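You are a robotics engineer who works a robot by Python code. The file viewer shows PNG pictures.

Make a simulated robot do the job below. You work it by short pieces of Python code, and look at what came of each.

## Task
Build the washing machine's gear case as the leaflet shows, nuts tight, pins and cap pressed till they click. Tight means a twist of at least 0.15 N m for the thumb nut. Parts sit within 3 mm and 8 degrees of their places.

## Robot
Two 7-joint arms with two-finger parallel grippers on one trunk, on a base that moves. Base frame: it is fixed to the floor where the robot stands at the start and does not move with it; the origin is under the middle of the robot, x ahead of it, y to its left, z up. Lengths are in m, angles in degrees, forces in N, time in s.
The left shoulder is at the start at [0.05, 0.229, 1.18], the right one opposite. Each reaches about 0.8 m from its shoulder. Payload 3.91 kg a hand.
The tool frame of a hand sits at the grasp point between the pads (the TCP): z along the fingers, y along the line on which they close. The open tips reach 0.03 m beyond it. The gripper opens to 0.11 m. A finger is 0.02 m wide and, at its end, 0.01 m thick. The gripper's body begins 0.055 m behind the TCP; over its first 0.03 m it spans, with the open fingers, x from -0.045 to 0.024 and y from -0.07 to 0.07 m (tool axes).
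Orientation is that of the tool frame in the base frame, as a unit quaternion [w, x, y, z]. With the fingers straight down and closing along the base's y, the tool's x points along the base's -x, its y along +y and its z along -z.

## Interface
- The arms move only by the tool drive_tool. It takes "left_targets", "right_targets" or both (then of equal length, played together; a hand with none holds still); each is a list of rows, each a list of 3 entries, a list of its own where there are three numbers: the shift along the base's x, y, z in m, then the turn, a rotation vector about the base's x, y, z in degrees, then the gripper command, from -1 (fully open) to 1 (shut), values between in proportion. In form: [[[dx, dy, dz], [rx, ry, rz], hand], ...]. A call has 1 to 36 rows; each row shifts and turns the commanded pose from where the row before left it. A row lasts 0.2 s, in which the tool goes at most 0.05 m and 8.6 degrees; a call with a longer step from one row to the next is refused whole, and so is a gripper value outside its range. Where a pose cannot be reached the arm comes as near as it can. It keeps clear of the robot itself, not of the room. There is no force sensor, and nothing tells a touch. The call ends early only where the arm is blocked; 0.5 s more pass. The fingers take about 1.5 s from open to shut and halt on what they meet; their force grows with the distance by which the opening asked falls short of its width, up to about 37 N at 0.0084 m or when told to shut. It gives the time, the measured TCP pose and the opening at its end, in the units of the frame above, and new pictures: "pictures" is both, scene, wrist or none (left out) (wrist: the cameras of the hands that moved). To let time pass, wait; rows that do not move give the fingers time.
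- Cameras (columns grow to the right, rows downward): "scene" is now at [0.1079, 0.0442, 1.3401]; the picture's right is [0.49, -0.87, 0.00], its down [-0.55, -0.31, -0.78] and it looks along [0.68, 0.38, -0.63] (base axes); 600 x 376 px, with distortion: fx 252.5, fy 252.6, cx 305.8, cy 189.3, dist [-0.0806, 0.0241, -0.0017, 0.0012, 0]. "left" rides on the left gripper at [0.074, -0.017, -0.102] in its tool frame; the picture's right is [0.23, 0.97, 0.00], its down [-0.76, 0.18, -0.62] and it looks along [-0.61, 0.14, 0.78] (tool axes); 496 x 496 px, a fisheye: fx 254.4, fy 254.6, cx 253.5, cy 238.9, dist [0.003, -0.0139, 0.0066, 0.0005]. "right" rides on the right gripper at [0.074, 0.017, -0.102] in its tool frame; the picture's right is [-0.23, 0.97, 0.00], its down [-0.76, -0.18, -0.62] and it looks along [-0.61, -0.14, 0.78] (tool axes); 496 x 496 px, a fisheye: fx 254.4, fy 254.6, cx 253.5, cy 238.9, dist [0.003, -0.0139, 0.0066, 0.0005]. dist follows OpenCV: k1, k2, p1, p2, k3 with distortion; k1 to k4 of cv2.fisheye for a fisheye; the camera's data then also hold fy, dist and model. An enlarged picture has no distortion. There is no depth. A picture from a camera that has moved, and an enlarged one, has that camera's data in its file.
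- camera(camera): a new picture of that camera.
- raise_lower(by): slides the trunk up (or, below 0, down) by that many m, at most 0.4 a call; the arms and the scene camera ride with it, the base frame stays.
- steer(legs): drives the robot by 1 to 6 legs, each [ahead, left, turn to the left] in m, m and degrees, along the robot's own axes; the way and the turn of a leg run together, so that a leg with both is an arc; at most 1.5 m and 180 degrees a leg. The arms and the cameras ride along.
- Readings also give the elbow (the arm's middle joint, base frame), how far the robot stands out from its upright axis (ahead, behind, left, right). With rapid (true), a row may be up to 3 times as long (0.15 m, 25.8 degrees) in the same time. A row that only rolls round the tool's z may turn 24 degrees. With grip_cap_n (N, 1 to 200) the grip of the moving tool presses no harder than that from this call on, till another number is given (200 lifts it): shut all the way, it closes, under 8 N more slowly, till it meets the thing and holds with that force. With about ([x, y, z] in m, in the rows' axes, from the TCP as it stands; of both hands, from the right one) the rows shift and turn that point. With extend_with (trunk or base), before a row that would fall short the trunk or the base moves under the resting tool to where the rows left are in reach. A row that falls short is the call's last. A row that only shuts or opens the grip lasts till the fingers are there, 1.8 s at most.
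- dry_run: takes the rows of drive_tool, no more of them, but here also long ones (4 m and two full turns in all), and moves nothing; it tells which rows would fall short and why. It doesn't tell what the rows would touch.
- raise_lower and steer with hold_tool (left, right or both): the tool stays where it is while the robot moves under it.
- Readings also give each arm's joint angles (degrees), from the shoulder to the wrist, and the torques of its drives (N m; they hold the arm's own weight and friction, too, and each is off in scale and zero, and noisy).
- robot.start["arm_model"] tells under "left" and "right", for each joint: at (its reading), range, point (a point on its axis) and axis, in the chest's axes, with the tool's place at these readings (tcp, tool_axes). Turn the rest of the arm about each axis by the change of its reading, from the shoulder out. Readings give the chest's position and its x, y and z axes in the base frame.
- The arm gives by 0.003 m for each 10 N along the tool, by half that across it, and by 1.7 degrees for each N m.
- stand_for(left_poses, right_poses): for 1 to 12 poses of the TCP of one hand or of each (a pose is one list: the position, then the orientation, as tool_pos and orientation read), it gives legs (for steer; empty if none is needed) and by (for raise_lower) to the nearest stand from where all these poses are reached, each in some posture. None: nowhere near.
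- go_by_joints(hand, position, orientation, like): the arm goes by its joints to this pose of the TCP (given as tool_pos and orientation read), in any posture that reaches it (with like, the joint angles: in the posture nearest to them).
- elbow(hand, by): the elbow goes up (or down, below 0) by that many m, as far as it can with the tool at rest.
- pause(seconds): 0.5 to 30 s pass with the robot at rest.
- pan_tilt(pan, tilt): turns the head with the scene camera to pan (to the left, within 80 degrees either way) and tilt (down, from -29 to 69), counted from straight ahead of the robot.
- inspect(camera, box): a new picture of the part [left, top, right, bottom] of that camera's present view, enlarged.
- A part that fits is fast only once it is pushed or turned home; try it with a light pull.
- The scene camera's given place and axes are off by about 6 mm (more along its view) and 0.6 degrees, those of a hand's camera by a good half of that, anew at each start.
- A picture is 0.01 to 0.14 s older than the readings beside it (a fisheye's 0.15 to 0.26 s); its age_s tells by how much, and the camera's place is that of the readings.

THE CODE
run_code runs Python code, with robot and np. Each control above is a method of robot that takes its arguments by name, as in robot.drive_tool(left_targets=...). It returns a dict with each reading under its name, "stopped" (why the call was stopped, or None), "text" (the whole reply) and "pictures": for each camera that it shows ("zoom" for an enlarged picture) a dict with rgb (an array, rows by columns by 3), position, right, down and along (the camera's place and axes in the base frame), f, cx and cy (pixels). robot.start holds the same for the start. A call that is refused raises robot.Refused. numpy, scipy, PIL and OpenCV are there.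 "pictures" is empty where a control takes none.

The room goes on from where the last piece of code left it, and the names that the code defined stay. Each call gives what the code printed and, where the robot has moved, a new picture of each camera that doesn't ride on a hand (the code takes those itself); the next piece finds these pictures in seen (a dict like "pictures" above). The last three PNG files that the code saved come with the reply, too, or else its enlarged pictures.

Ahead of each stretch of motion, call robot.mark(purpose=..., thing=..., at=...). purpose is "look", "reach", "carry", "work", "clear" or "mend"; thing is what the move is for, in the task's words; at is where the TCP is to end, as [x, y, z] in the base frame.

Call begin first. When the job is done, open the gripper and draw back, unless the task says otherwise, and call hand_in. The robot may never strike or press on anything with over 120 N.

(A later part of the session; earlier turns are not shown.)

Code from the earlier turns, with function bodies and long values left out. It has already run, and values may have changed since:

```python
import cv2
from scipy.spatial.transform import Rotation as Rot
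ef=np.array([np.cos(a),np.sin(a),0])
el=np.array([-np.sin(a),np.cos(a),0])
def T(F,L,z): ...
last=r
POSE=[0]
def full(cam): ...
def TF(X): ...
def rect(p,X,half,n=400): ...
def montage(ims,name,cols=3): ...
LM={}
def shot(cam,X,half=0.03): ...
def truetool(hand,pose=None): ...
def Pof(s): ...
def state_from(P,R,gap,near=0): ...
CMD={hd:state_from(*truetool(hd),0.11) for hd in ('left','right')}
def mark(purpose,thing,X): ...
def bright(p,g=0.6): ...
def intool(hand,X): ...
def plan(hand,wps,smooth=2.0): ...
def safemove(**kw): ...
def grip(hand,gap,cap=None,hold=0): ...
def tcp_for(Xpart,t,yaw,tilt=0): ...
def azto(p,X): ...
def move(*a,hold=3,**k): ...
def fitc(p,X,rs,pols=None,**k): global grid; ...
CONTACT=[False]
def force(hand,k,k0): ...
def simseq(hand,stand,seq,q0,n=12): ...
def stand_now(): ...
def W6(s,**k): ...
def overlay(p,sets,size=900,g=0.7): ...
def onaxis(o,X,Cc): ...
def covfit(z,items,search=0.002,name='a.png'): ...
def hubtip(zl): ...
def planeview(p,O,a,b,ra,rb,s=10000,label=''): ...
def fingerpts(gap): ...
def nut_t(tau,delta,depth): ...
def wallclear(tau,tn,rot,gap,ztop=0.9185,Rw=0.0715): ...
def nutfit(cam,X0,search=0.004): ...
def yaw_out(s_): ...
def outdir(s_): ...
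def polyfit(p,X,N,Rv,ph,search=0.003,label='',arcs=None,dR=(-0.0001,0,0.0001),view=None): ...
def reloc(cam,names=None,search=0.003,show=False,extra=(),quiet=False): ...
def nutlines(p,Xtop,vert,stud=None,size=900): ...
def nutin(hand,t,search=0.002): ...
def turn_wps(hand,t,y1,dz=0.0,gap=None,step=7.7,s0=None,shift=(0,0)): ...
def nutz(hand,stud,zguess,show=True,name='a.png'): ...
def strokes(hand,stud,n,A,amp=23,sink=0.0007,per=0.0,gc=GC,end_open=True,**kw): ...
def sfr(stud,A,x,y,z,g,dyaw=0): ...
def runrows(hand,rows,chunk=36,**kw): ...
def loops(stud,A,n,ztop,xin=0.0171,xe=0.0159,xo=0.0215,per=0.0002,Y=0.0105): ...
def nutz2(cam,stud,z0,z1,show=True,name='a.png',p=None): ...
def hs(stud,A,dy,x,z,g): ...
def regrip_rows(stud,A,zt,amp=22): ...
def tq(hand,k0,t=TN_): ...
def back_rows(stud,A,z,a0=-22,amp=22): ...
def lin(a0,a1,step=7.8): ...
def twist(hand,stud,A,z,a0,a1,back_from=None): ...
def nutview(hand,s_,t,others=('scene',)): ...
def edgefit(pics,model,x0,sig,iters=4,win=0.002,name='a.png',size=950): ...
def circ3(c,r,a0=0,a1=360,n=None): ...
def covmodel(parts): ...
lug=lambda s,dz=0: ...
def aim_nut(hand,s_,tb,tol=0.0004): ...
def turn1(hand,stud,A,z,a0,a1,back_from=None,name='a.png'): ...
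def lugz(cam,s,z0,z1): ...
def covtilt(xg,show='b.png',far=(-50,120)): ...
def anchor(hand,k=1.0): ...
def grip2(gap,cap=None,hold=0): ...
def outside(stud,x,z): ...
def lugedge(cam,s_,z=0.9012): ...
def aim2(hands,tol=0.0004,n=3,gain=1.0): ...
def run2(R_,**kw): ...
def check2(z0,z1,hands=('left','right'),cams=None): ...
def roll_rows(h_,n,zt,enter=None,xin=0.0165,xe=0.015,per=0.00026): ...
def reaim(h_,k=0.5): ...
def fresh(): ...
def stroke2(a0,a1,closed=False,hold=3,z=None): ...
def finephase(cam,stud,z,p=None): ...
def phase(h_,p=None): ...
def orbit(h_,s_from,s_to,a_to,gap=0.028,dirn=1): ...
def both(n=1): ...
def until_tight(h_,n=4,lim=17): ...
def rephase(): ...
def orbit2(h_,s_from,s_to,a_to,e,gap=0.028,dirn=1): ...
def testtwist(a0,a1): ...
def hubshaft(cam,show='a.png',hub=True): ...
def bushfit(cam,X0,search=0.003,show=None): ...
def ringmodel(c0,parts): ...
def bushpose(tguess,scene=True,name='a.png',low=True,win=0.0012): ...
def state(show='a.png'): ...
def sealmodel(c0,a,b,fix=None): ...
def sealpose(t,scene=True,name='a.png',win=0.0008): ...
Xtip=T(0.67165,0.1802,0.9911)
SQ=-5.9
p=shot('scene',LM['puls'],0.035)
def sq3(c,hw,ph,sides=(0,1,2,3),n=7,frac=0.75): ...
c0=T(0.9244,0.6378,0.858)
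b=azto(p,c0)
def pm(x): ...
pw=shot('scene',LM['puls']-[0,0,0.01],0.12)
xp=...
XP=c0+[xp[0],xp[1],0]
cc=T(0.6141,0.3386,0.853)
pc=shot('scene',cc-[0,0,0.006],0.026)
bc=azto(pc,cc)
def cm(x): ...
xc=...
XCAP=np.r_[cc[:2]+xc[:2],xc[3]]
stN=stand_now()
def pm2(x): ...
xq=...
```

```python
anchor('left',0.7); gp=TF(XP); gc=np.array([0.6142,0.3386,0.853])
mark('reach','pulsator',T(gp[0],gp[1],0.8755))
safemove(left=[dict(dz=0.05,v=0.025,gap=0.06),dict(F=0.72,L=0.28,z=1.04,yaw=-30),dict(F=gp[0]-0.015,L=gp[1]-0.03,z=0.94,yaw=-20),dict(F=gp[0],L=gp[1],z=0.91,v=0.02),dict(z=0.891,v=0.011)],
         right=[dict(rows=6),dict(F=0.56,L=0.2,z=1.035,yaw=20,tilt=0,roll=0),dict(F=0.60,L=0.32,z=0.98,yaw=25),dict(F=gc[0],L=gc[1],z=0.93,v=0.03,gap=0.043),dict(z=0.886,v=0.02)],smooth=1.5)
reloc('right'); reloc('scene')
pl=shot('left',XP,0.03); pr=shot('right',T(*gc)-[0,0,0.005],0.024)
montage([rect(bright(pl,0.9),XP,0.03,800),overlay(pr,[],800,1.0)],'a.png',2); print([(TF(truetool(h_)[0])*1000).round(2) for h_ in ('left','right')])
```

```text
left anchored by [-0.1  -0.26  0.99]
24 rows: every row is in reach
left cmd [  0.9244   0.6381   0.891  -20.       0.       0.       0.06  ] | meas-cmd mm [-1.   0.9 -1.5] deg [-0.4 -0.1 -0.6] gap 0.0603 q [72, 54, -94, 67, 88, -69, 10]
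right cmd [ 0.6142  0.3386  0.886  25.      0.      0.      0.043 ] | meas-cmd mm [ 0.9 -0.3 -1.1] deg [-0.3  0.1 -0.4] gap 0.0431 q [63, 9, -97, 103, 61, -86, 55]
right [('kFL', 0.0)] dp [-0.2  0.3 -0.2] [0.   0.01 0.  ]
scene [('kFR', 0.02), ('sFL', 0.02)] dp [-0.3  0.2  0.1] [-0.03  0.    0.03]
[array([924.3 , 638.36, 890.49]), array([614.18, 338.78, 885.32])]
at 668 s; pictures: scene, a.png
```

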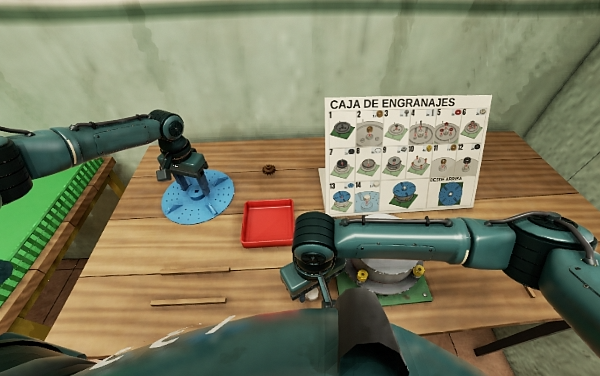

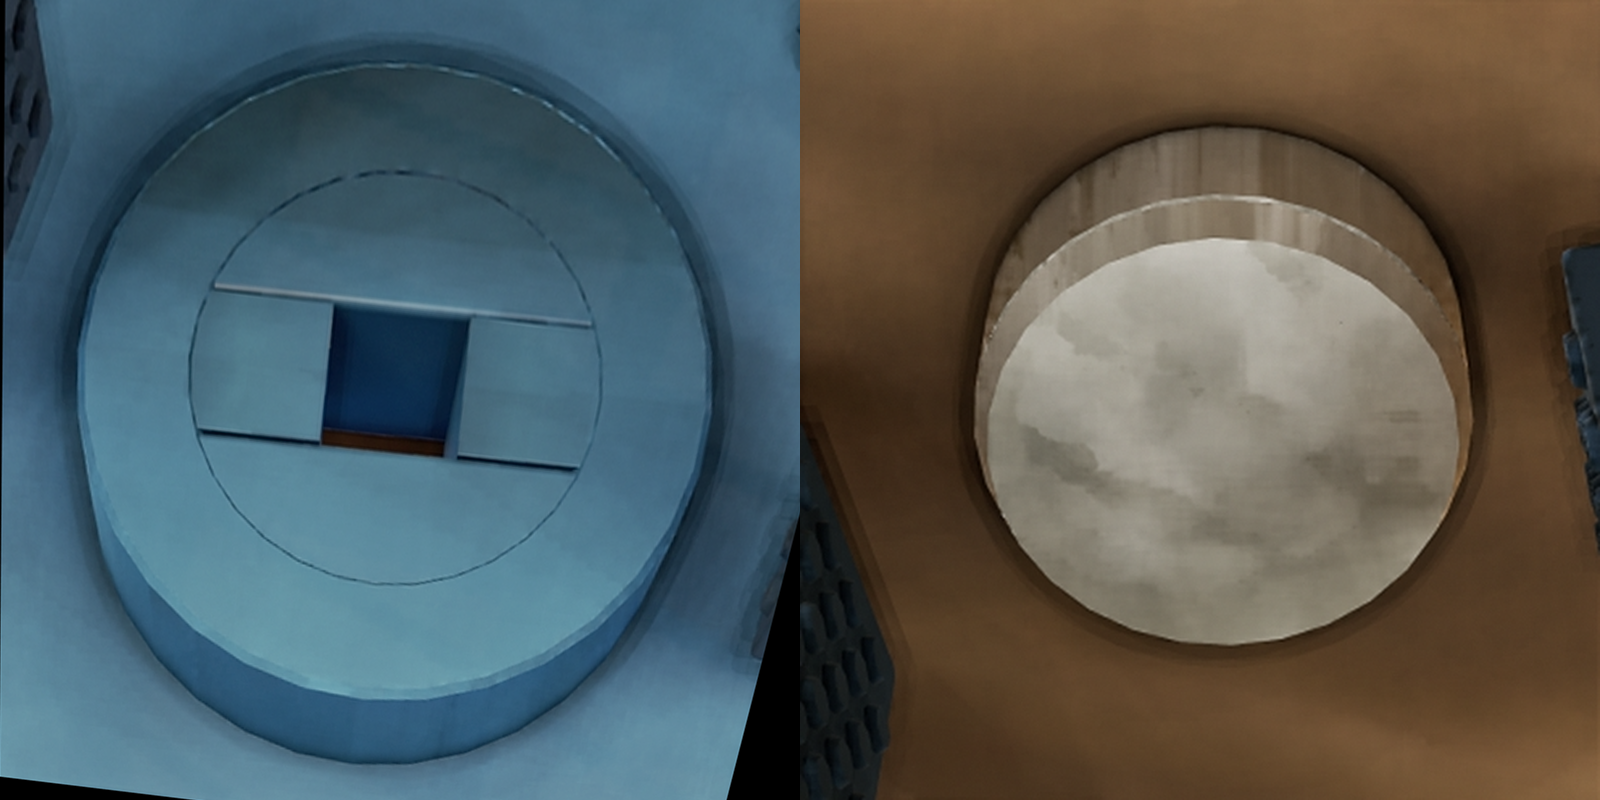

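```python
ar=azto(pr,cc)
def cm2(x):
    c=np.r_[cc[:2]+x[:2],0]; R1,r1,H,h1=x[2:6]; out=[]
    for i,a_ in ((0,ar),(1,bc)):
        dx=np.r_[x[6:8],0]*(i==0)
        out+=[(i,)+circ3(c+dx+[0,0,0.84+H],r1,a_-100,a_+100,50),(i,)+circ3(c+dx+[0,0,0.84+H],r1,a_+145,a_+215,18),(i,)+circ3(c+dx+[0,0,0.84+h1],R1,a_-75,a_+75,36),(i,)+circ3(c+dx+[0,0,0.8403],R1,a_-70,a_+70,36)]
    return out
xc=edgefit([pr,pc],cm2,np.array([0,0,0.015,0.014,0.013,0.0095,0,0]),np.array([.002,.002,.001,.001,.002,.002,.001,.001]),win=0.0012,size=800,name='b.png'); print(TF(np.r_[cc[:2]+xc[:2],0]),(xc*1000).round(2))
```

```text
edges 272 median mm 0.045
[0.6138 0.3386 0.    ] [-0.24 -0.08 14.85 13.98 12.96  9.03 -0.37  0.69]
at 668 s; pictures: b.png
```

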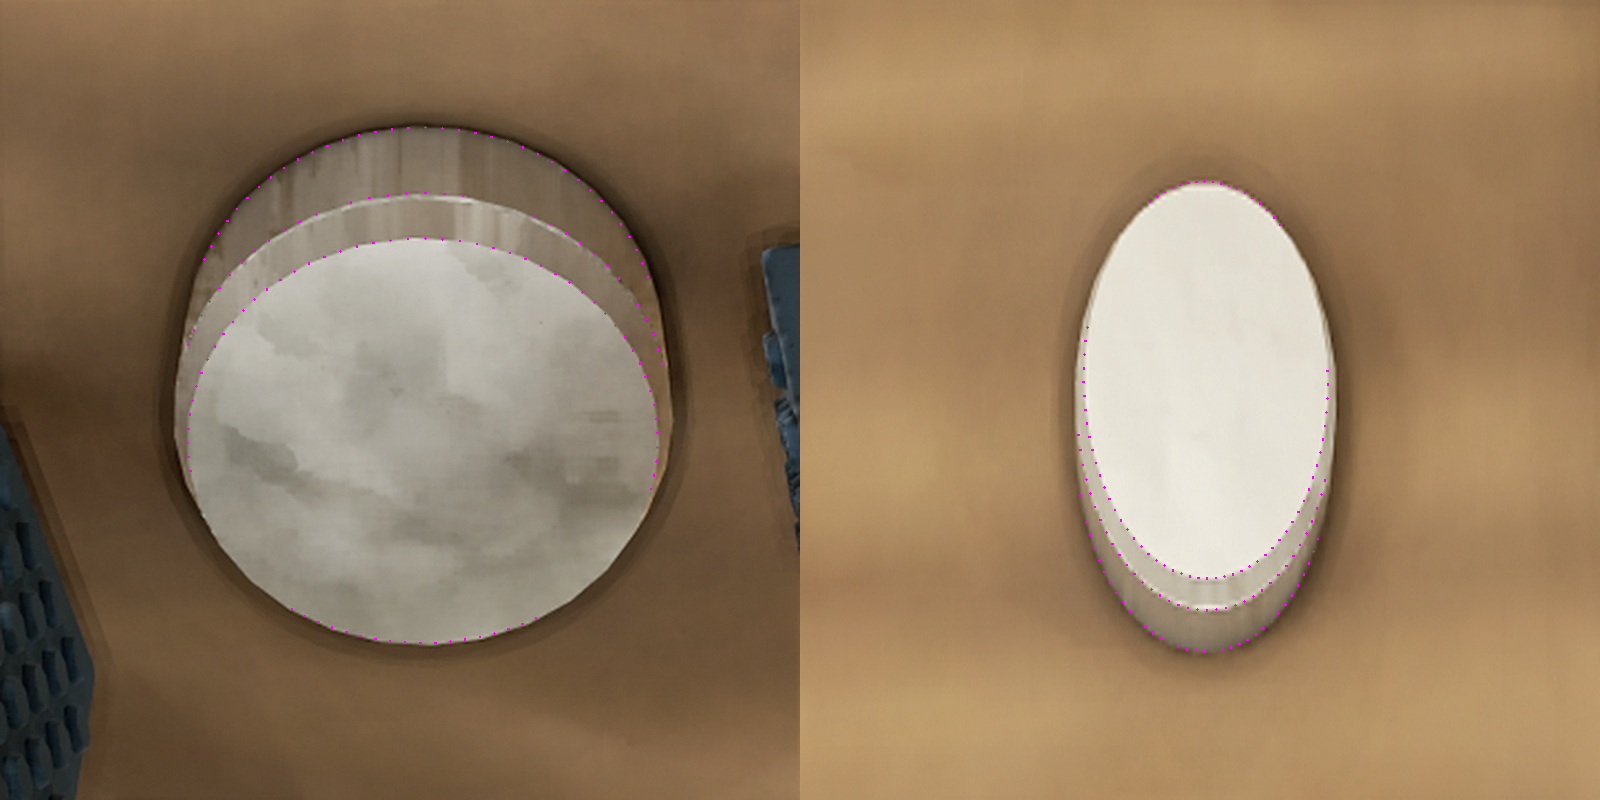

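```python
move(left=[dict(F=0.9257,L=0.6382,z=0.8762,v=0.008,gap=0.057)],right=[dict(F=0.6137,L=0.3392,z=0.8712,v=0.008,gap=0.039)],smooth=1,hold=1,quiet=True)
grip2(0,30,hold=1); reloc('right'); 
def hubmodel(c0,a,b=None,disc=False):
    def model(x):
        Rr=Rot.from_rotvec([x[3],x[4],0]).as_matrix(); ph=x[5]; out=[]
        parts=[(0,circ3([0,0,0],0.0155,a,a+360,72)),(0,circ3([0,0,-0.0006],0.024,a-45,a+45,24)),(0,circ3([0,0,-0.0141],0.024,a-45,a+45,24)),(0,circ3([0,0,-0.0003],0.0238,a+150,a+210,16)),(0,sq3([0,0,0],0.0051,ph,sides=(1,3)))]
        for sgn in (1,-1):
            u=np.cos(np.radians(ph))*ef+np.sin(np.radians(ph))*el; w=np.cross([0,0,1],u); t=np.r_[np.linspace(-0.013,-0.006,8),np.linspace(0.006,0.013,8)]; parts.append((0,(sgn*0.0053*u+t[:,None]*w,np.tile(w,(16,1)))))
        if b is not None: parts+=[(1,circ3([0,0,-0.0006],0.024,b-50,b+50,24)),(1,circ3([0,0,-0.0141],0.024,b-50,b+50,24)),(1,sq3([0,0,0],0.0051,ph))]
        if disc: parts+=[(2,circ3([0,0,-0.0143],0.105,b-110,b+110,90)),(2,circ3([0,0,-0.0177],0.105,b-60,b+60,50))]
        for i,(Pp,Tt) in parts: out.append((i,c0+x[:3]+Pp@Rr.T,Tt@Rr.T))
        return out
    return model
def pulspose(t,ph,scene=False,disc=False,name='a.png',win=0.0015):
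    P_,R__=truetool('left'); c0=P_+R__@t; pl=shot('left',c0-[0,0,0.004],0.032); pics=[pl]; b=None
    if scene: ps=shot('scene',c0-[0,0,0.006],0.034); pics+=[ps]; b=azto(ps,c0)
    if disc: pics+=[shot('scene',c0-[0,0,0.015],0.115)]
    x=edgefit(pics,hubmodel(c0,azto(pl,c0),b,disc),np.r_[np.zeros(5),ph],np.array([.001,.001,.001,.015,.015,2]),win=win,size=700,name=name); X=c0+x[:3]; ax=Rot.from_rotvec([x[3],x[4],0]).as_matrix()[:,2]
    print('hub top',(TF(X)*1000).round(2),'in tool',(intool('left',X)*1000).round(2),'lean',np.degrees(TF(ax)[:2]).round(2),'bearing %.2f'%x[5],'hand yaw %.2f'%state_from(P_,R__,0)[3]); return X,ax,x[5]
def capmodel(c0,a,b=None):
    def model(x):
        Rr=Rot.from_rotvec([x[3],x[4],0]).as_matrix(); parts=[(0,circ3([0,0,0],0.014,a-60,a+60,30)),(0,circ3([0,0,0],0.014,a+135,a+225,24)),(0,circ3([0,0,-0.00395],0.01487,a-55,a+55,30)),(0,circ3([0,0,-0.0127],0.01487,a-50,a+50,30))]
        if b is not None: parts+=[(1,circ3([0,0,0],0.014,b,b+360,60)),(1,circ3([0,0,-0.00395],0.01487,b-60,b+60,24)),(1,circ3([0,0,-0.0127],0.01487,b-60,b+60,24))]
        return [(i,c0+x[:3]+Pp@Rr.T,Tt@Rr.T) for i,(Pp,Tt) in parts]
    return model
def cappose(t,other=None,name='b.png',win=0.0015):
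    P_,R__=truetool('right'); c0=P_+R__@t; pl=shot('right',c0-[0,0,0.005],0.024); pics=[pl]; b=None
    if other: ps=shot(other,c0-[0,0,0.006],0.028); pics+=[ps]; b=azto(ps,c0)
    x=edgefit(pics,capmodel(c0,azto(pl,c0),b),np.zeros(5),np.array([.001,.001,.001,.015,.015]),win=win,size=700,name=name); X=c0+x[:3]; ax=Rot.from_rotvec([x[3],x[4],0]).as_matrix()[:,2]
    print('cap top',(TF(X)*1000).round(2),'in tool',(intool('right',X)*1000).round(2),'lean',np.degrees(TF(ax)[:2]).round(2)); return X,ax
Xp,axp,php=pulspose(np.array([0,0,0.018]),-5.75); tP=intool('left',Xp); Xc,axc=cappose(np.array([0,0,0.0177])); tC=intool('right',Xc)
```

```text
gaps 0.0465 0.0286 
right [('kFL', 0.0)] dp [-0.6  0.1 -0.3] [-0.    0.01 -0.  ]
edges 179 median mm 0.109
hub top [926.35 638.3  856.81] in tool [-0.49  0.02 19.34] lean [0.24 0.26] bearing -6.01 hand yaw -20.22
edges 113 median mm 0.029
cap top [613.87 339.36 852.12] in tool [-0.95 -0.17 18.56] lean [ 0.2  -0.22]
at 670 s; pictures: scene, a.png, b.png
```

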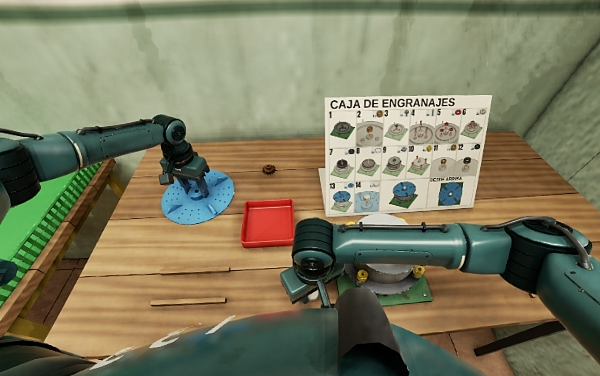

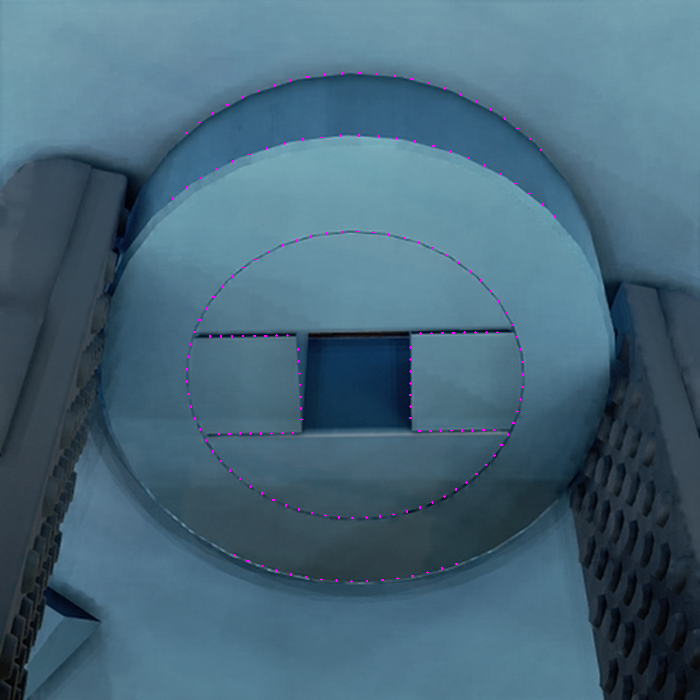

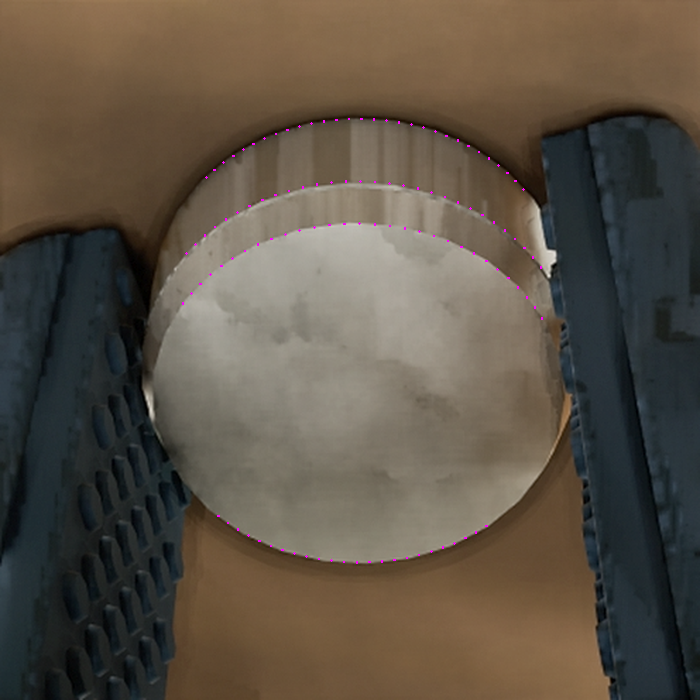

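```python
tPb=tP+[0,0,0.018]; yawP=-20+(SQ-php); g=TF(tcp_for(np.r_[Xtip[:2],0.9945],tPb,yawP)); print(g,yawP)
WL=[dict(dz=0.025,v=0.012),dict(F=0.88,L=0.61,z=0.97,v=0.03),dict(F=0.75,L=0.44,z=1.05,v=0.033),dict(F=g[0]+0.005,L=g[1]+0.015,z=1.052,yaw=yawP,v=0.033),dict(F=g[0],L=g[1],z=1.045,v=0.01),dict(z=g[2],v=0.007)]
WR=[dict(dz=0.025,v=0.015),dict(F=0.60,L=0.33,z=1.0),dict(F=0.56,L=0.2,z=1.05,yaw=32),dict(F=0.535,L=0.025,z=1.05,yaw=40)]
PL=plan('left',WL,2); PR=plan('right',WR,2); n=len(PL); PR=np.vstack([PR]+[PR[-1:]]*(n-len(PR))); print(np.linalg.norm(PL[:,:2]-PR[:,:2],axis=1).round(2))
mark('carry','pulsator',tcp_for(np.r_[Xtip[:2],0.963],tPb,yawP))
safemove(left=WL,right=WR,smooth=2,hold=4)
reloc('scene'); reloc('left'); reloc('right')
Xp,axp,php=pulspose(tP,SQ,scene=True,disc=True)
montage([cv2.resize(full(c)['rgb'],(800,800)) for c in ('left','right')],'b.png',2)
```

```text
[0.6712 0.1803 1.0318] -19.887492111151932
[0.43 0.43 0.43 0.42 0.41 0.41 0.42 0.42 0.42 0.43 0.43 0.43 0.44 0.44 0.41 0.38 0.35 0.32 0.29 0.26 0.23 0.22 0.21 0.21 0.21 0.21]
29 rows: every row is in reach
left cmd [  0.6712   0.1803   1.0318 -19.8875   0.       0.       0.    ] | meas-cmd mm [-0.1 -1.1 -0.3] deg [-0.6 -0.1 -0.2] gap 0.0465 q [87, -1, -91, 83, 87, -88, 81]
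right cmd [ 0.535  0.025  1.05  40.     0.     0.     0.   ] | meas-cmd mm [ 0.4 -0.1 -2.7] deg [ 0.1 -0.1 -0.4] gap 0.0286 q [72, 76, -74, 133, 86, -92, 0]
scene [('kFR', 0.0), ('kBL', 0.0)] dp [-0.1 -0.  -0.1] [-0.02  0.01  0.02]
left no landmarks
right no landmarks
edges 266 median mm 0.102
hub top [ 671.7   180.17 1009.89] in tool [-0.34  0.07 21.8 ] lean [-0.05 -0.57] bearing -4.83 hand yaw -20.16
at 676 s; pictures: scene, b.png
```

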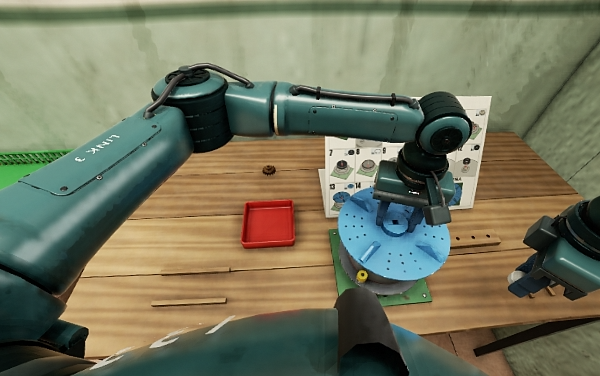

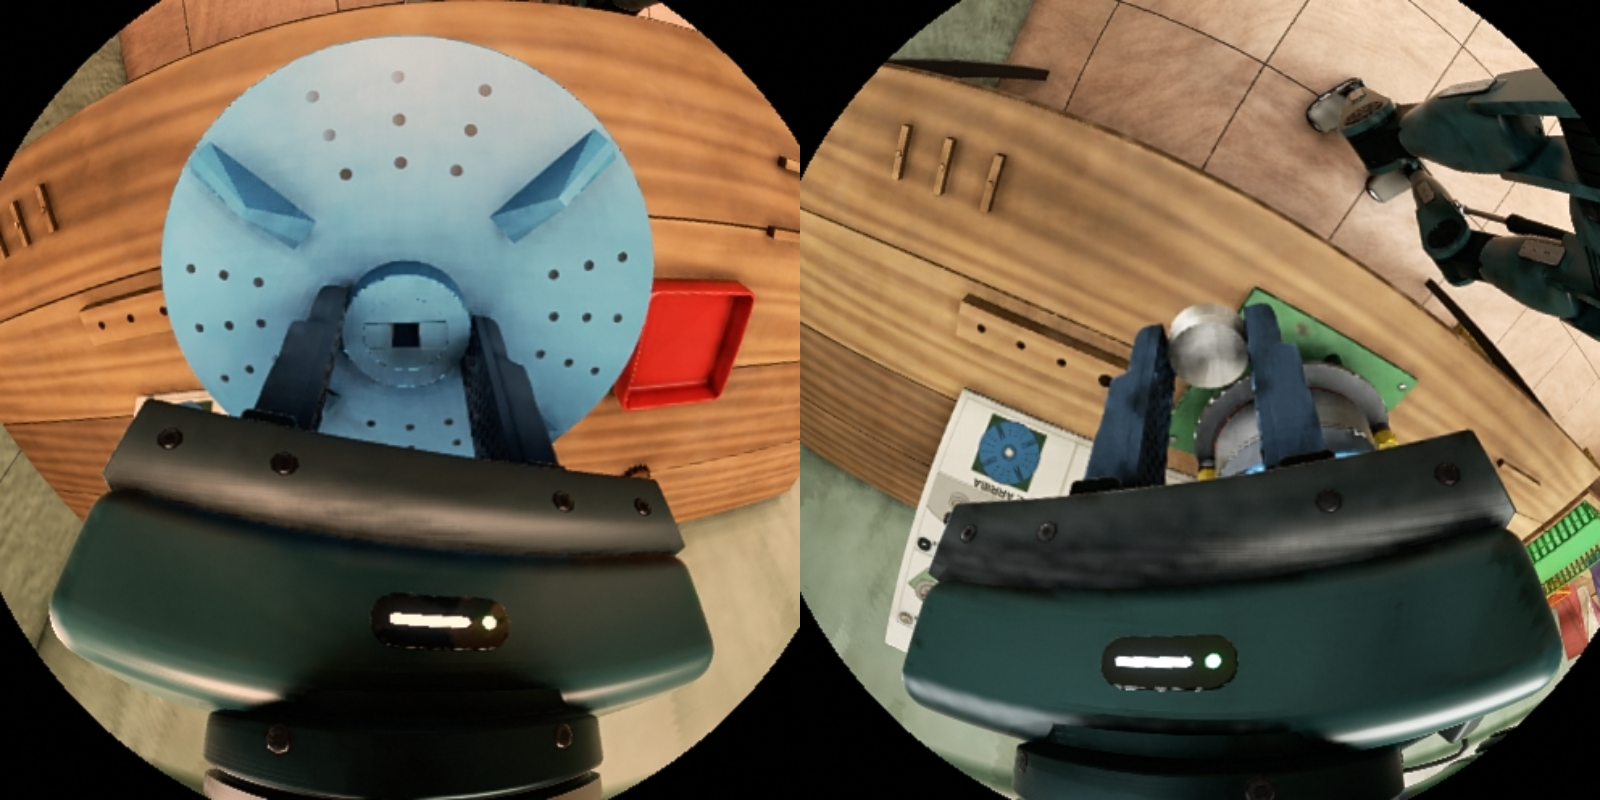

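```python
def pulsscene(c0,ph,sz=0.0007,name='a.png',win=0.002):
    ps=shot('scene',c0-[0,0,0.006],0.034); pd=shot('scene',c0-[0,0,0.015],0.115); b=azto(ps,c0)
    def model(x):
        Rr=Rot.from_rotvec([x[3],x[4],0]).as_matrix(); ph=x[5]
        parts=[(0,circ3([0,0,-0.0006],0.024,b-50,b+50,24)),(0,circ3([0,0,-0.0141],0.024,b-50,b+50,24)),(0,sq3([0,0,0],0.0051,ph)),(0,circ3([0,0,0],0.0155,b,b+360,50)),(1,circ3([0,0,-0.0143],0.105,b-125,b+125,100)),(1,circ3([0,0,-0.0177],0.105,b-60,b+60,50))]
        return [(i,c0+x[:3]+Pp@Rr.T,Tt@Rr.T) for i,(Pp,Tt) in parts]
    x=edgefit([ps,pd],model,np.r_[np.zeros(5),ph],np.array([.002,.002,sz,.015,.015,2]),win=win,size=800,name=name); X=c0+x[:3]; ax=Rot.from_rotvec([x[3],x[4],0]).as_matrix()[:,2]
    print('scene: hub top',(TF(X)*1000).round(2),'lean',np.degrees(TF(ax)[:2]).round(2),'bearing %.2f'%x[5]); return X,ax
Xh_,axh,phh=pulspose(tP,SQ,name=None)
Xs_,axs=pulsscene(Xh_,SQ,sz=0.00001,name=None); Xs2,axs2=pulsscene(Xh_,SQ,sz=0.002)
```

```text
edges 177 median mm 0.079
hub top [ 671.63  180.14 1009.95] in tool [-0.28  0.02 21.75] lean [0.08 0.5 ] bearing -5.53 hand yaw -20.16
edges 185 median mm 0.128
scene: hub top [ 672.14  180.37 1009.95] lean [-0.13  0.14] bearing -5.70
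edges 188 median mm 0.127
scene: hub top [ 672.16  180.35 1009.92] lean [-0.14  0.1 ] bearing -5.70
at 676 s; pictures: a.png
```

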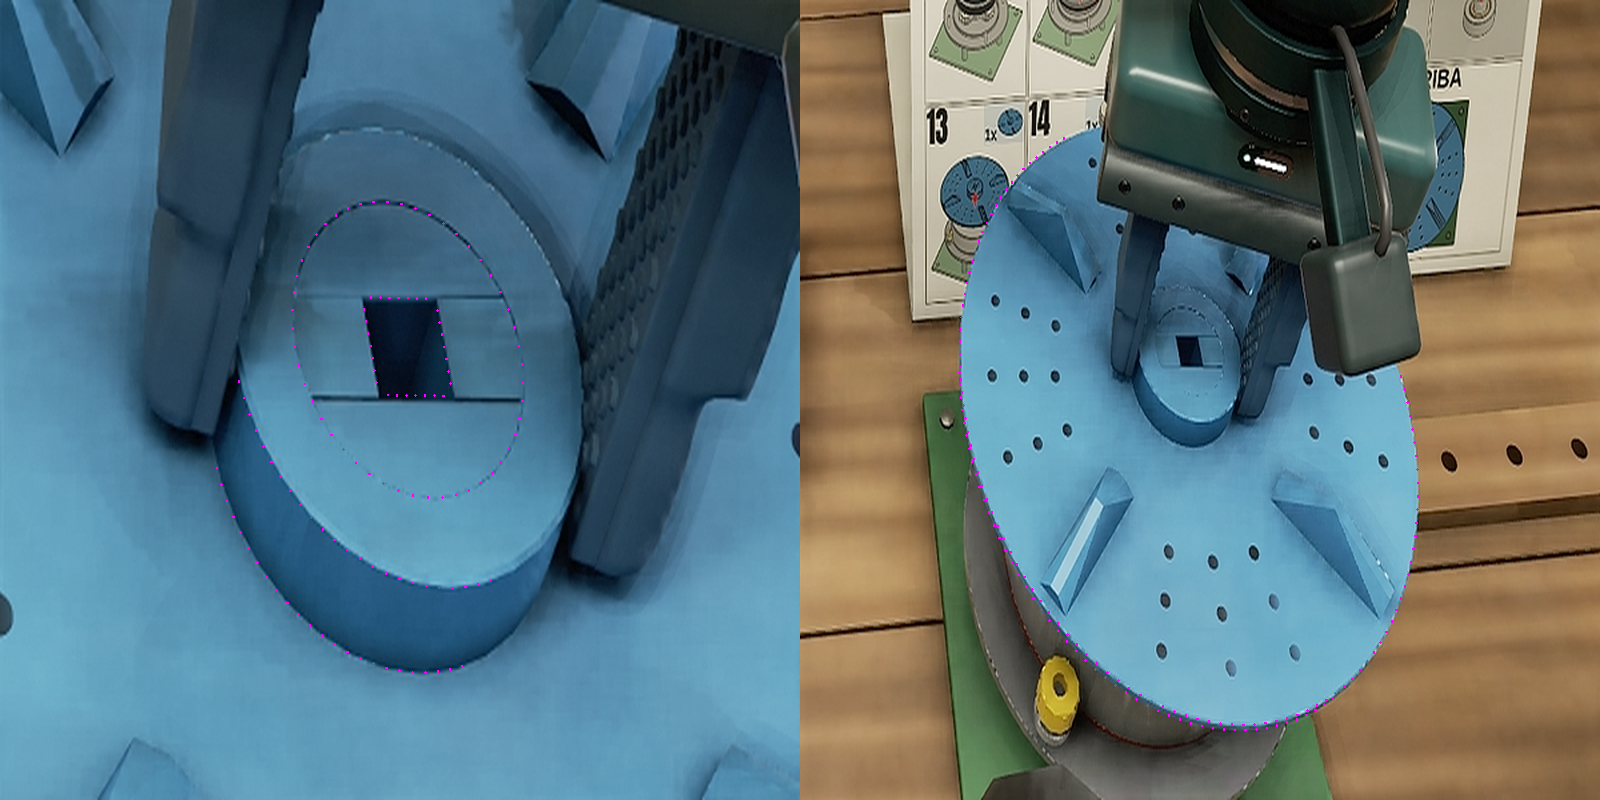

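```python
tP=intool('left',Xh_); k0=POSE[0]; CONTACT[0]=True
move(left=[dict(dF=-0.0004,dL=-0.0001,dz=-0.001,dyaw=-0.2,rows=1),dict(dz=-0.009,v=0.004),dict(dz=-0.0065,v=0.0022)],smooth=1,quiet=True); CONTACT[0]=False
reloc('scene',quiet=True); print(force('left',POSE[0],k0)[0].round(1))
Xh_,axh,phh=pulspose(tP,SQ,name='b.png'); Xs2,axs2=pulsscene(Xh_,SQ,sz=0.002)
```

```text
[-2.3 -0.3  0.3]
edges 177 median mm 0.073
hub top [671.38 181.53 993.15] in tool [-0.24  0.03 21.58] lean [0.18 0.4 ] bearing -5.55 hand yaw -20.39
edges 178 median mm 0.104
scene: hub top [671.24 180.93 992.44] lean [-0.05 -0.09] bearing -5.38
at 678 s; pictures: scene, b.png, a.png
```

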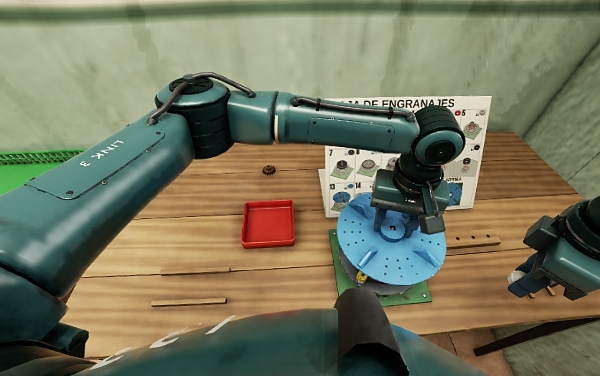

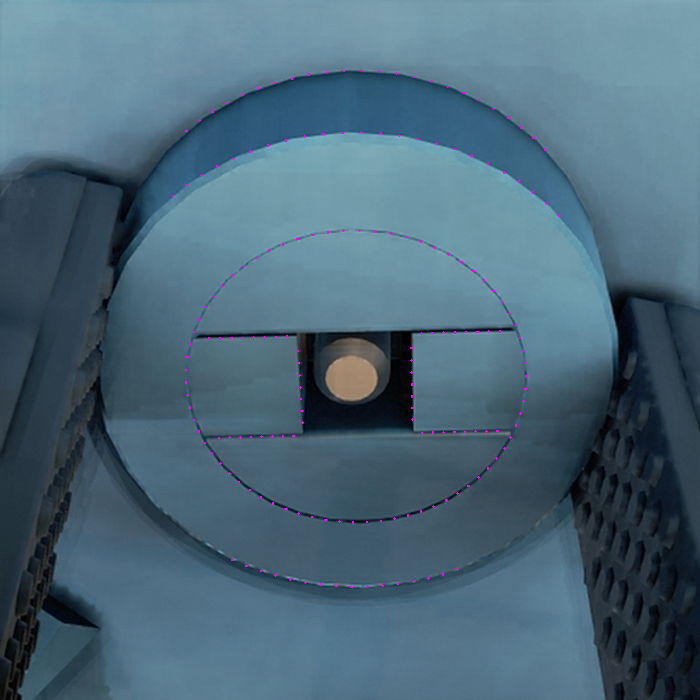

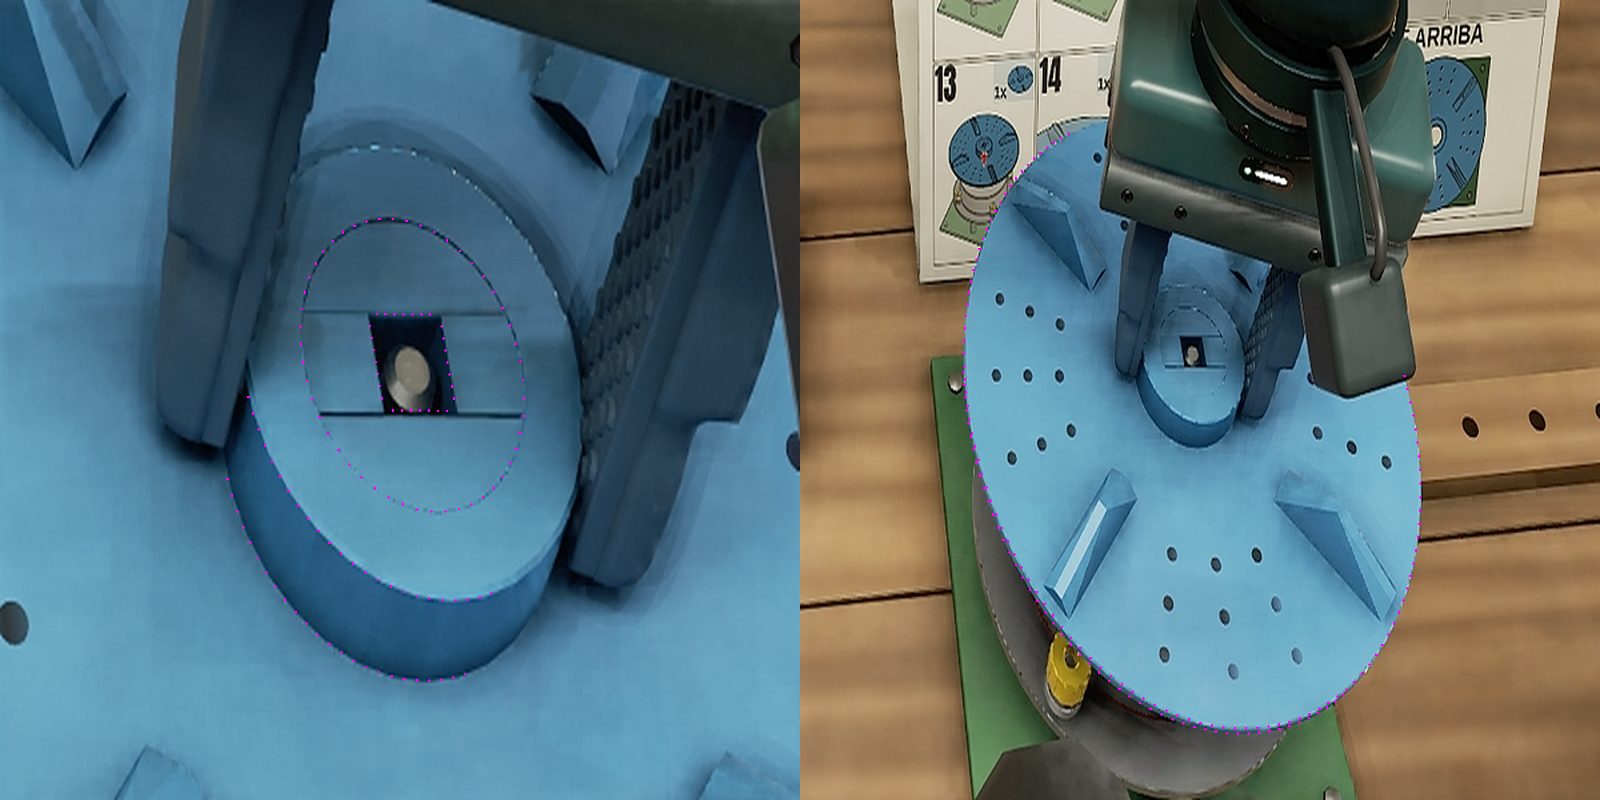

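```python
CONTACT[0]=True; move(left=[dict(dF=0.0006,dL=-0.0004,dz=-0.008,v=0.004),dict(dz=-0.0045,v=0.0023)],smooth=1,quiet=True,hold=1); CONTACT[0]=False
print(force('left',POSE[0],k0)[0].round(1))
mark('clear','pulsator',Pof(CMD['left'])+[0,0,0.05]); grip('left',0.06,200,hold=2)
reloc('scene',quiet=True); Xs2,axs2=pulsscene(T(0.6718,0.1803,0.981),SQ,sz=0.002)
pt2=shot('scene',Xtip,0.010); Xt2,rr2,ov2=fitc(pt2,Xtip,[0.0024],[0],search=0.002,win=0.0003); print('tip scene',(TF(Xt2)*1000).round(2),rr2)
montage([overlay(shot('left',Xtip-[0,0,0.008],0.02),[],800,0.9)],'b.png',1)
```

```text
[-0.  -0.6 -1.5]
left gap 0.0602 
edges 172 median mm 0.123
scene: hub top [672.28 179.92 980.64] lean [-0.38  0.06] bearing -5.38
tip scene [671.58 180.53 991.1 ] [0.0024]
at 681 s; pictures: scene, a.png, b.png
```

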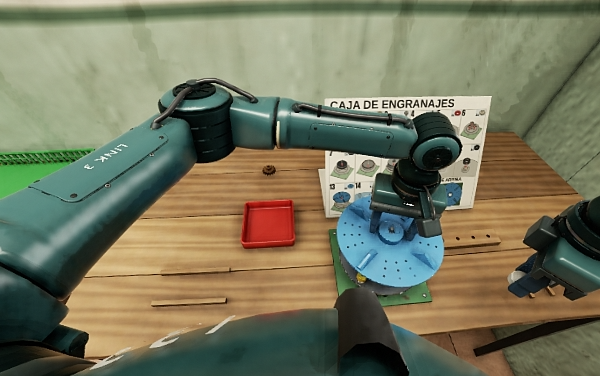

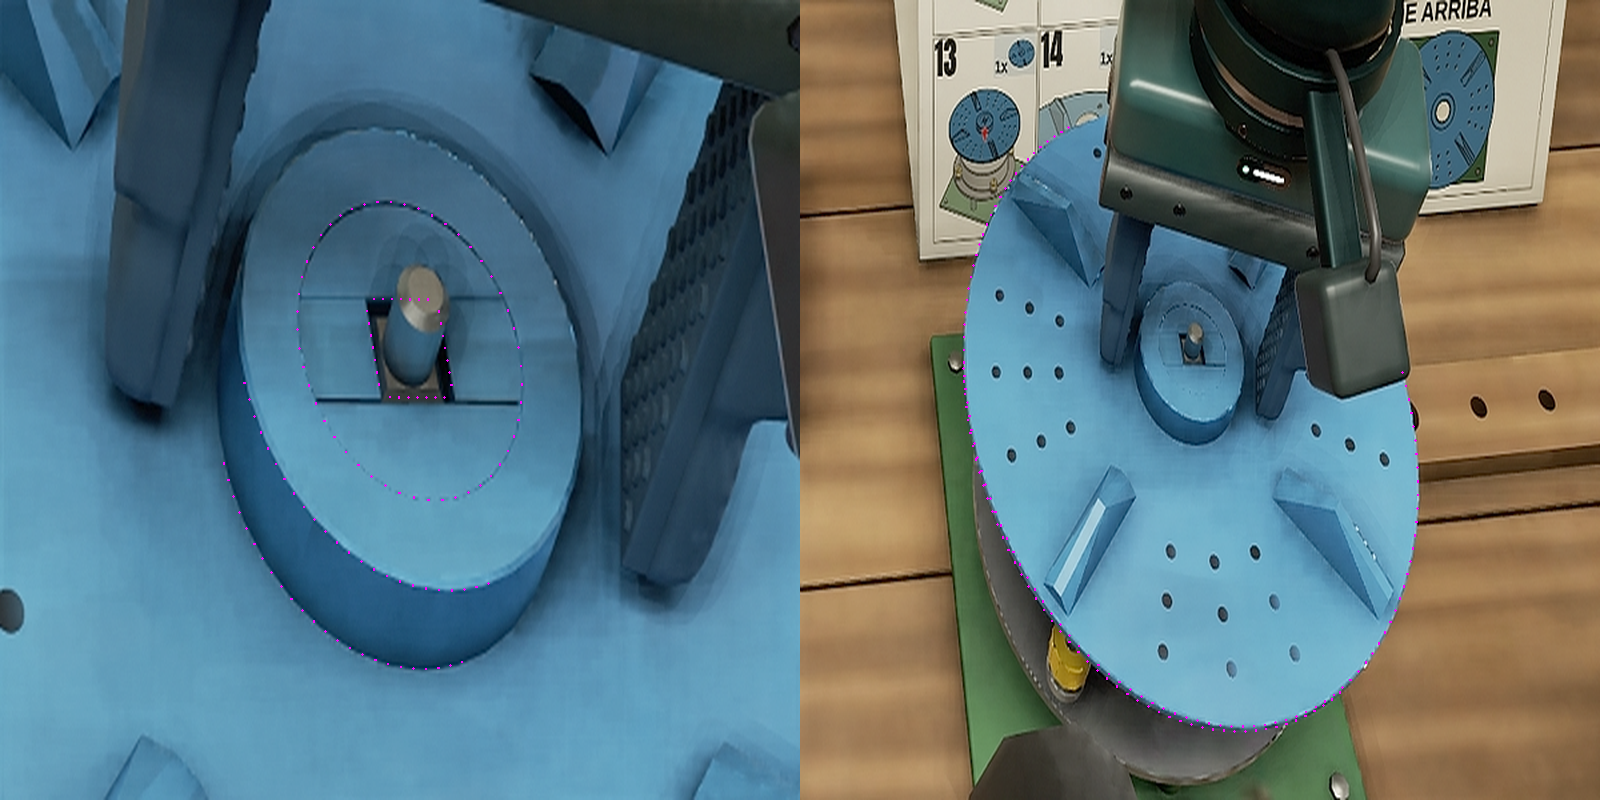

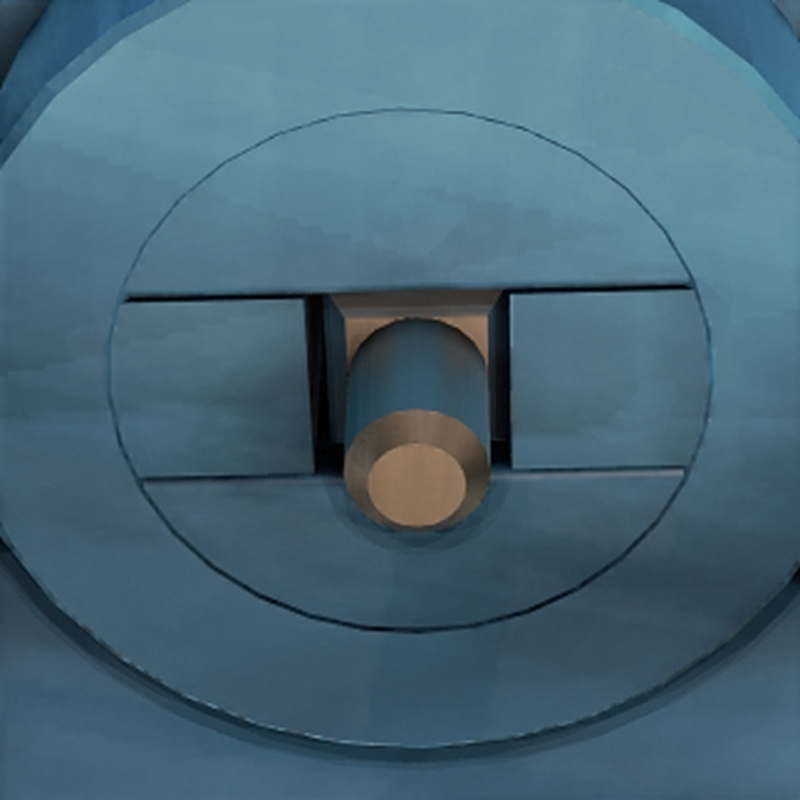

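```python
def pulshand(hand,c0,name=None,hub=True,win=0.002):
    pl=shot(hand,c0-[0,0,0.004],0.034); a=azto(pl,c0); u=np.cos(np.radians(a))*ef+np.sin(np.radians(a))*el; w=np.cross([0,0,1],u)
    pics=[pl]+[shot(hand,c0+[0,0,-0.014]+0.105*(np.cos(np.radians(k))*u+np.sin(np.radians(k))*w),0.04) for k in (-70,0,70)]
    def model(x):
        Rr=Rot.from_rotvec([x[3],x[4],0]).as_matrix()
        parts=[(0,circ3([0,0,-0.0006],0.024,a-40,a+40,24)),(0,circ3([0,0,-0.0141],0.024,a-40,a+40,24))]+([(0,circ3([0,0,0],0.0155,a,a+360,72))] if hub else [])
        parts+=[(i+1,circ3([0,0,-0.0143],0.105,a+k-14,a+k+14,20)) for i,k in enumerate((-70,0,70))]
        return [(i,c0+x[:3]+Pp@Rr.T,Tt@Rr.T) for i,(Pp,Tt) in parts]
    x=edgefit(pics,model,np.zeros(5),np.array([.002,.002,.002,.01,.01]),win=win,size=450,name=name); X=c0+x[:3]; ax=Rot.from_rotvec([x[3],x[4],0]).as_matrix()[:,2]
    print(hand,'sees hub top',(TF(X)*1000).round(2),'lean',np.degrees(TF(ax)[:2]).round(2)); return X,ax
Xh_,axh=pulshand('left',T(0.672,0.1803,0.981),name='a.png')
for dz in (0.010,0.0105):
    pt=shot('left',Xh_+[0,0,dz],0.008); Xt,rr2,ov2=fitc(pt,Xh_+[0,0,dz],[0.0024],[0],search=0.002,win=0.0003); print('tip-hub',(TF(Xt-Xh_)*1000).round(2),rr2)
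print('scene tip-hub',(TF(Xt2-Xs2)*1000).round(2))
```

```text
edges 172 median mm 0.107
left sees hub top [672.08 179.98 980.14] lean [-0.69  0.07]
tip-hub [-0.51  0.54 10.  ] [0.0024]
tip-hub [-0.83  0.58 10.5 ] [0.0024]
scene tip-hub [-0.7   0.61 10.46]
at 681 s; pictures: a.png
```

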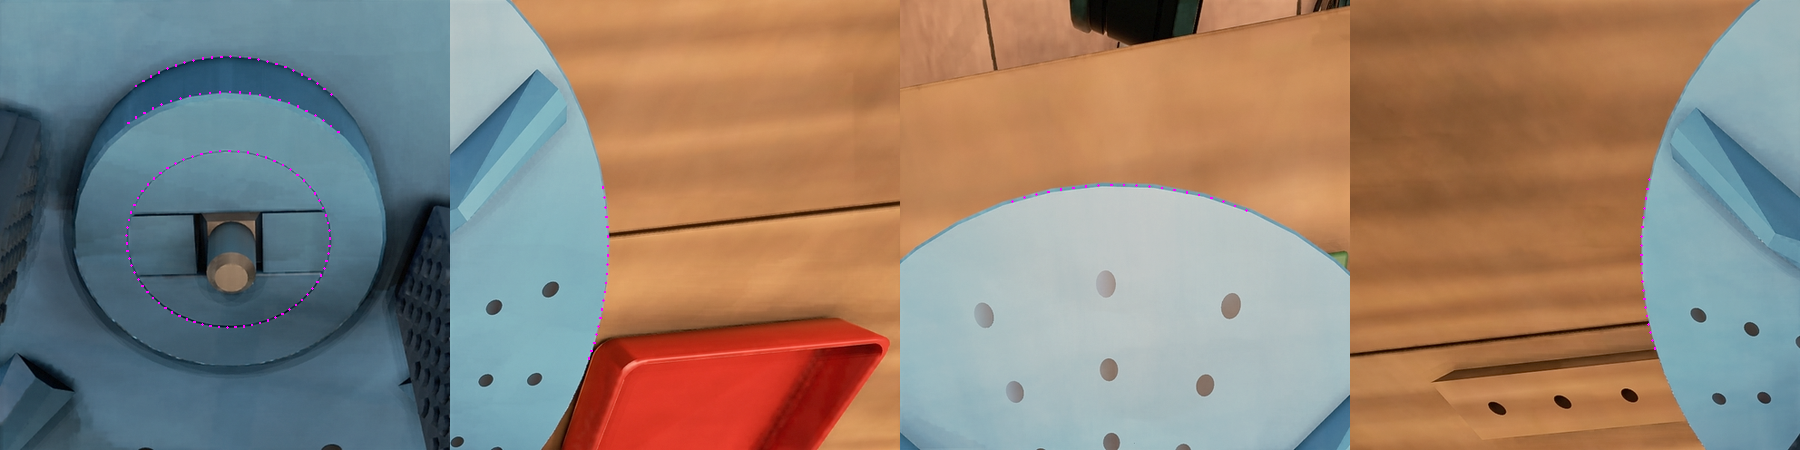

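```python
DT=T(-0.0005,0.0005,0.010); Xtip=T(0.6717,0.1804,0.9911)
Xc,axc=cappose(tC,name=None); tC=intool('right',Xc); tCb=tC+[0,0,0.013]
g=TF(tcp_for(Xtip+[0,0,0.0025],tCb,15)); print(g)
WL=[dict(dz=0.04,v=0.025),dict(F=0.69,L=0.26,z=1.07),dict(F=0.68,L=0.52,z=1.07,yaw=-10)]
WR=[dict(rows=5),dict(F=g[0]-0.012,L=g[1]-0.014,z=1.05,yaw=15,v=0.03),dict(F=g[0],L=g[1],z=1.04,v=0.01),dict(z=g[2],v=0.007)]
PL=plan('left',WL,2); PR=plan('right',WR,2); n=max(len(PL),len(PR)); PR=np.vstack([PR]+[PR[-1:]]*(n-len(PR))); PL=np.vstack([PL]+[PL[-1:]]*(n-len(PL))); print(np.linalg.norm(PL[:,:2]-PR[:,:2],axis=1).round(2))
mark('carry','cap',tcp_for(Xtip-[0,0,0.010],tCb,15))
safemove(left=WL,right=WR,smooth=2,hold=4); reloc('scene')
def capstate(show=True):
    P_,R__=truetool('right'); Xc,axc=cappose(tC,name='b.png' if show else None); Xh,axh=pulshand('right',T(0.6722,0.1799,0.981),hub=False,name='a.png' if show else None)
    d=TF(Xh+DT)-TF(Xc-0.013*axc); print('tip - cap bottom',(d*1000).round(2),'| hub err',((TF(Xh)-[0.6722,0.1799,0.981])*1000).round(2)); return d,Xc,Xh
d,Xc,Xh=capstate()
def capscene(c0,name='c.png',sz=0.0005):
    ps=shot('scene',c0-[0,0,0.008],0.03); b=azto(ps,c0)
    def model(x):
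        parts=[circ3([0,0,0],0.014,b-60,b+60,30),circ3([0,0,0],0.014,b+140,b+220,20),circ3([0,0,-0.00395],0.01487,b-60,b+60,24),circ3([0,0,-0.0127],0.01487,b-60,b+60,24)]
        return [(0,c0+x[:3]+Pp,Tt) for Pp,Tt in parts]
    x=edgefit([ps],model,np.zeros(3),np.array([.002,.002,sz]),win=0.0015,size=800,name=name); print('scene: cap top',(TF(c0+x)*1000).round(2)); return c0+x
Xcs=capscene(Xc+T(0.6722,0.1799,0.981)-Xh,sz=1e-5)
```

```text
edges 98 median mm 0.022
cap top [ 535.79   25.23 1030.84] in tool [-0.74 -0.12 18.14] lean [ 0.4  -0.02]
[0.671  0.1803 1.0247]
[0.21 0.21 0.22 0.25 0.28 0.31 0.32 0.33 0.33 0.34 0.36 0.36 0.35 0.35 0.34 0.34 0.34 0.34]
21 rows: every row is in reach
left cmd [  0.68   0.52   1.07 -10.     0.     0.     0.06] | meas-cmd mm [-0.2 -0.9 -0.7] deg [-0.5 -0.3 -0.5] gap 0.0602 q [88, 66, -85, 136, 92, -92, 76]
right cmd [ 0.671   0.1803  1.0247 15.      0.      0.      0.    ] | meas-cmd mm [ 1.1 -0.9  0.4] deg [ 0.  -0.  -0.1] gap 0.0286 q [75, 32, -79, 110, 79, -97, 43]
scene [('kFR', 0.0)] dp [-0.1 -0.  -0. ] [-0.    0.01 -0.  ]
edges 113 median mm 0.042
cap top [ 672.15  180.12 1006.38] in tool [-0.84 -0.14 18.35] lean [ 0.42 -0.26]
edges 106 median mm 0.041
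right sees hub top [671.62 179.58 981.05] lean [0.51 0.03]
tip - cap bottom [-0.93 -0.1  -2.33] | hub err [-0.58 -0.32  0.05]
edges 59 median mm 0.078
scene: cap top [ 672.46  180.65 1006.33]
at 685 s; pictures: scene, b.png, a.png, c.png
```

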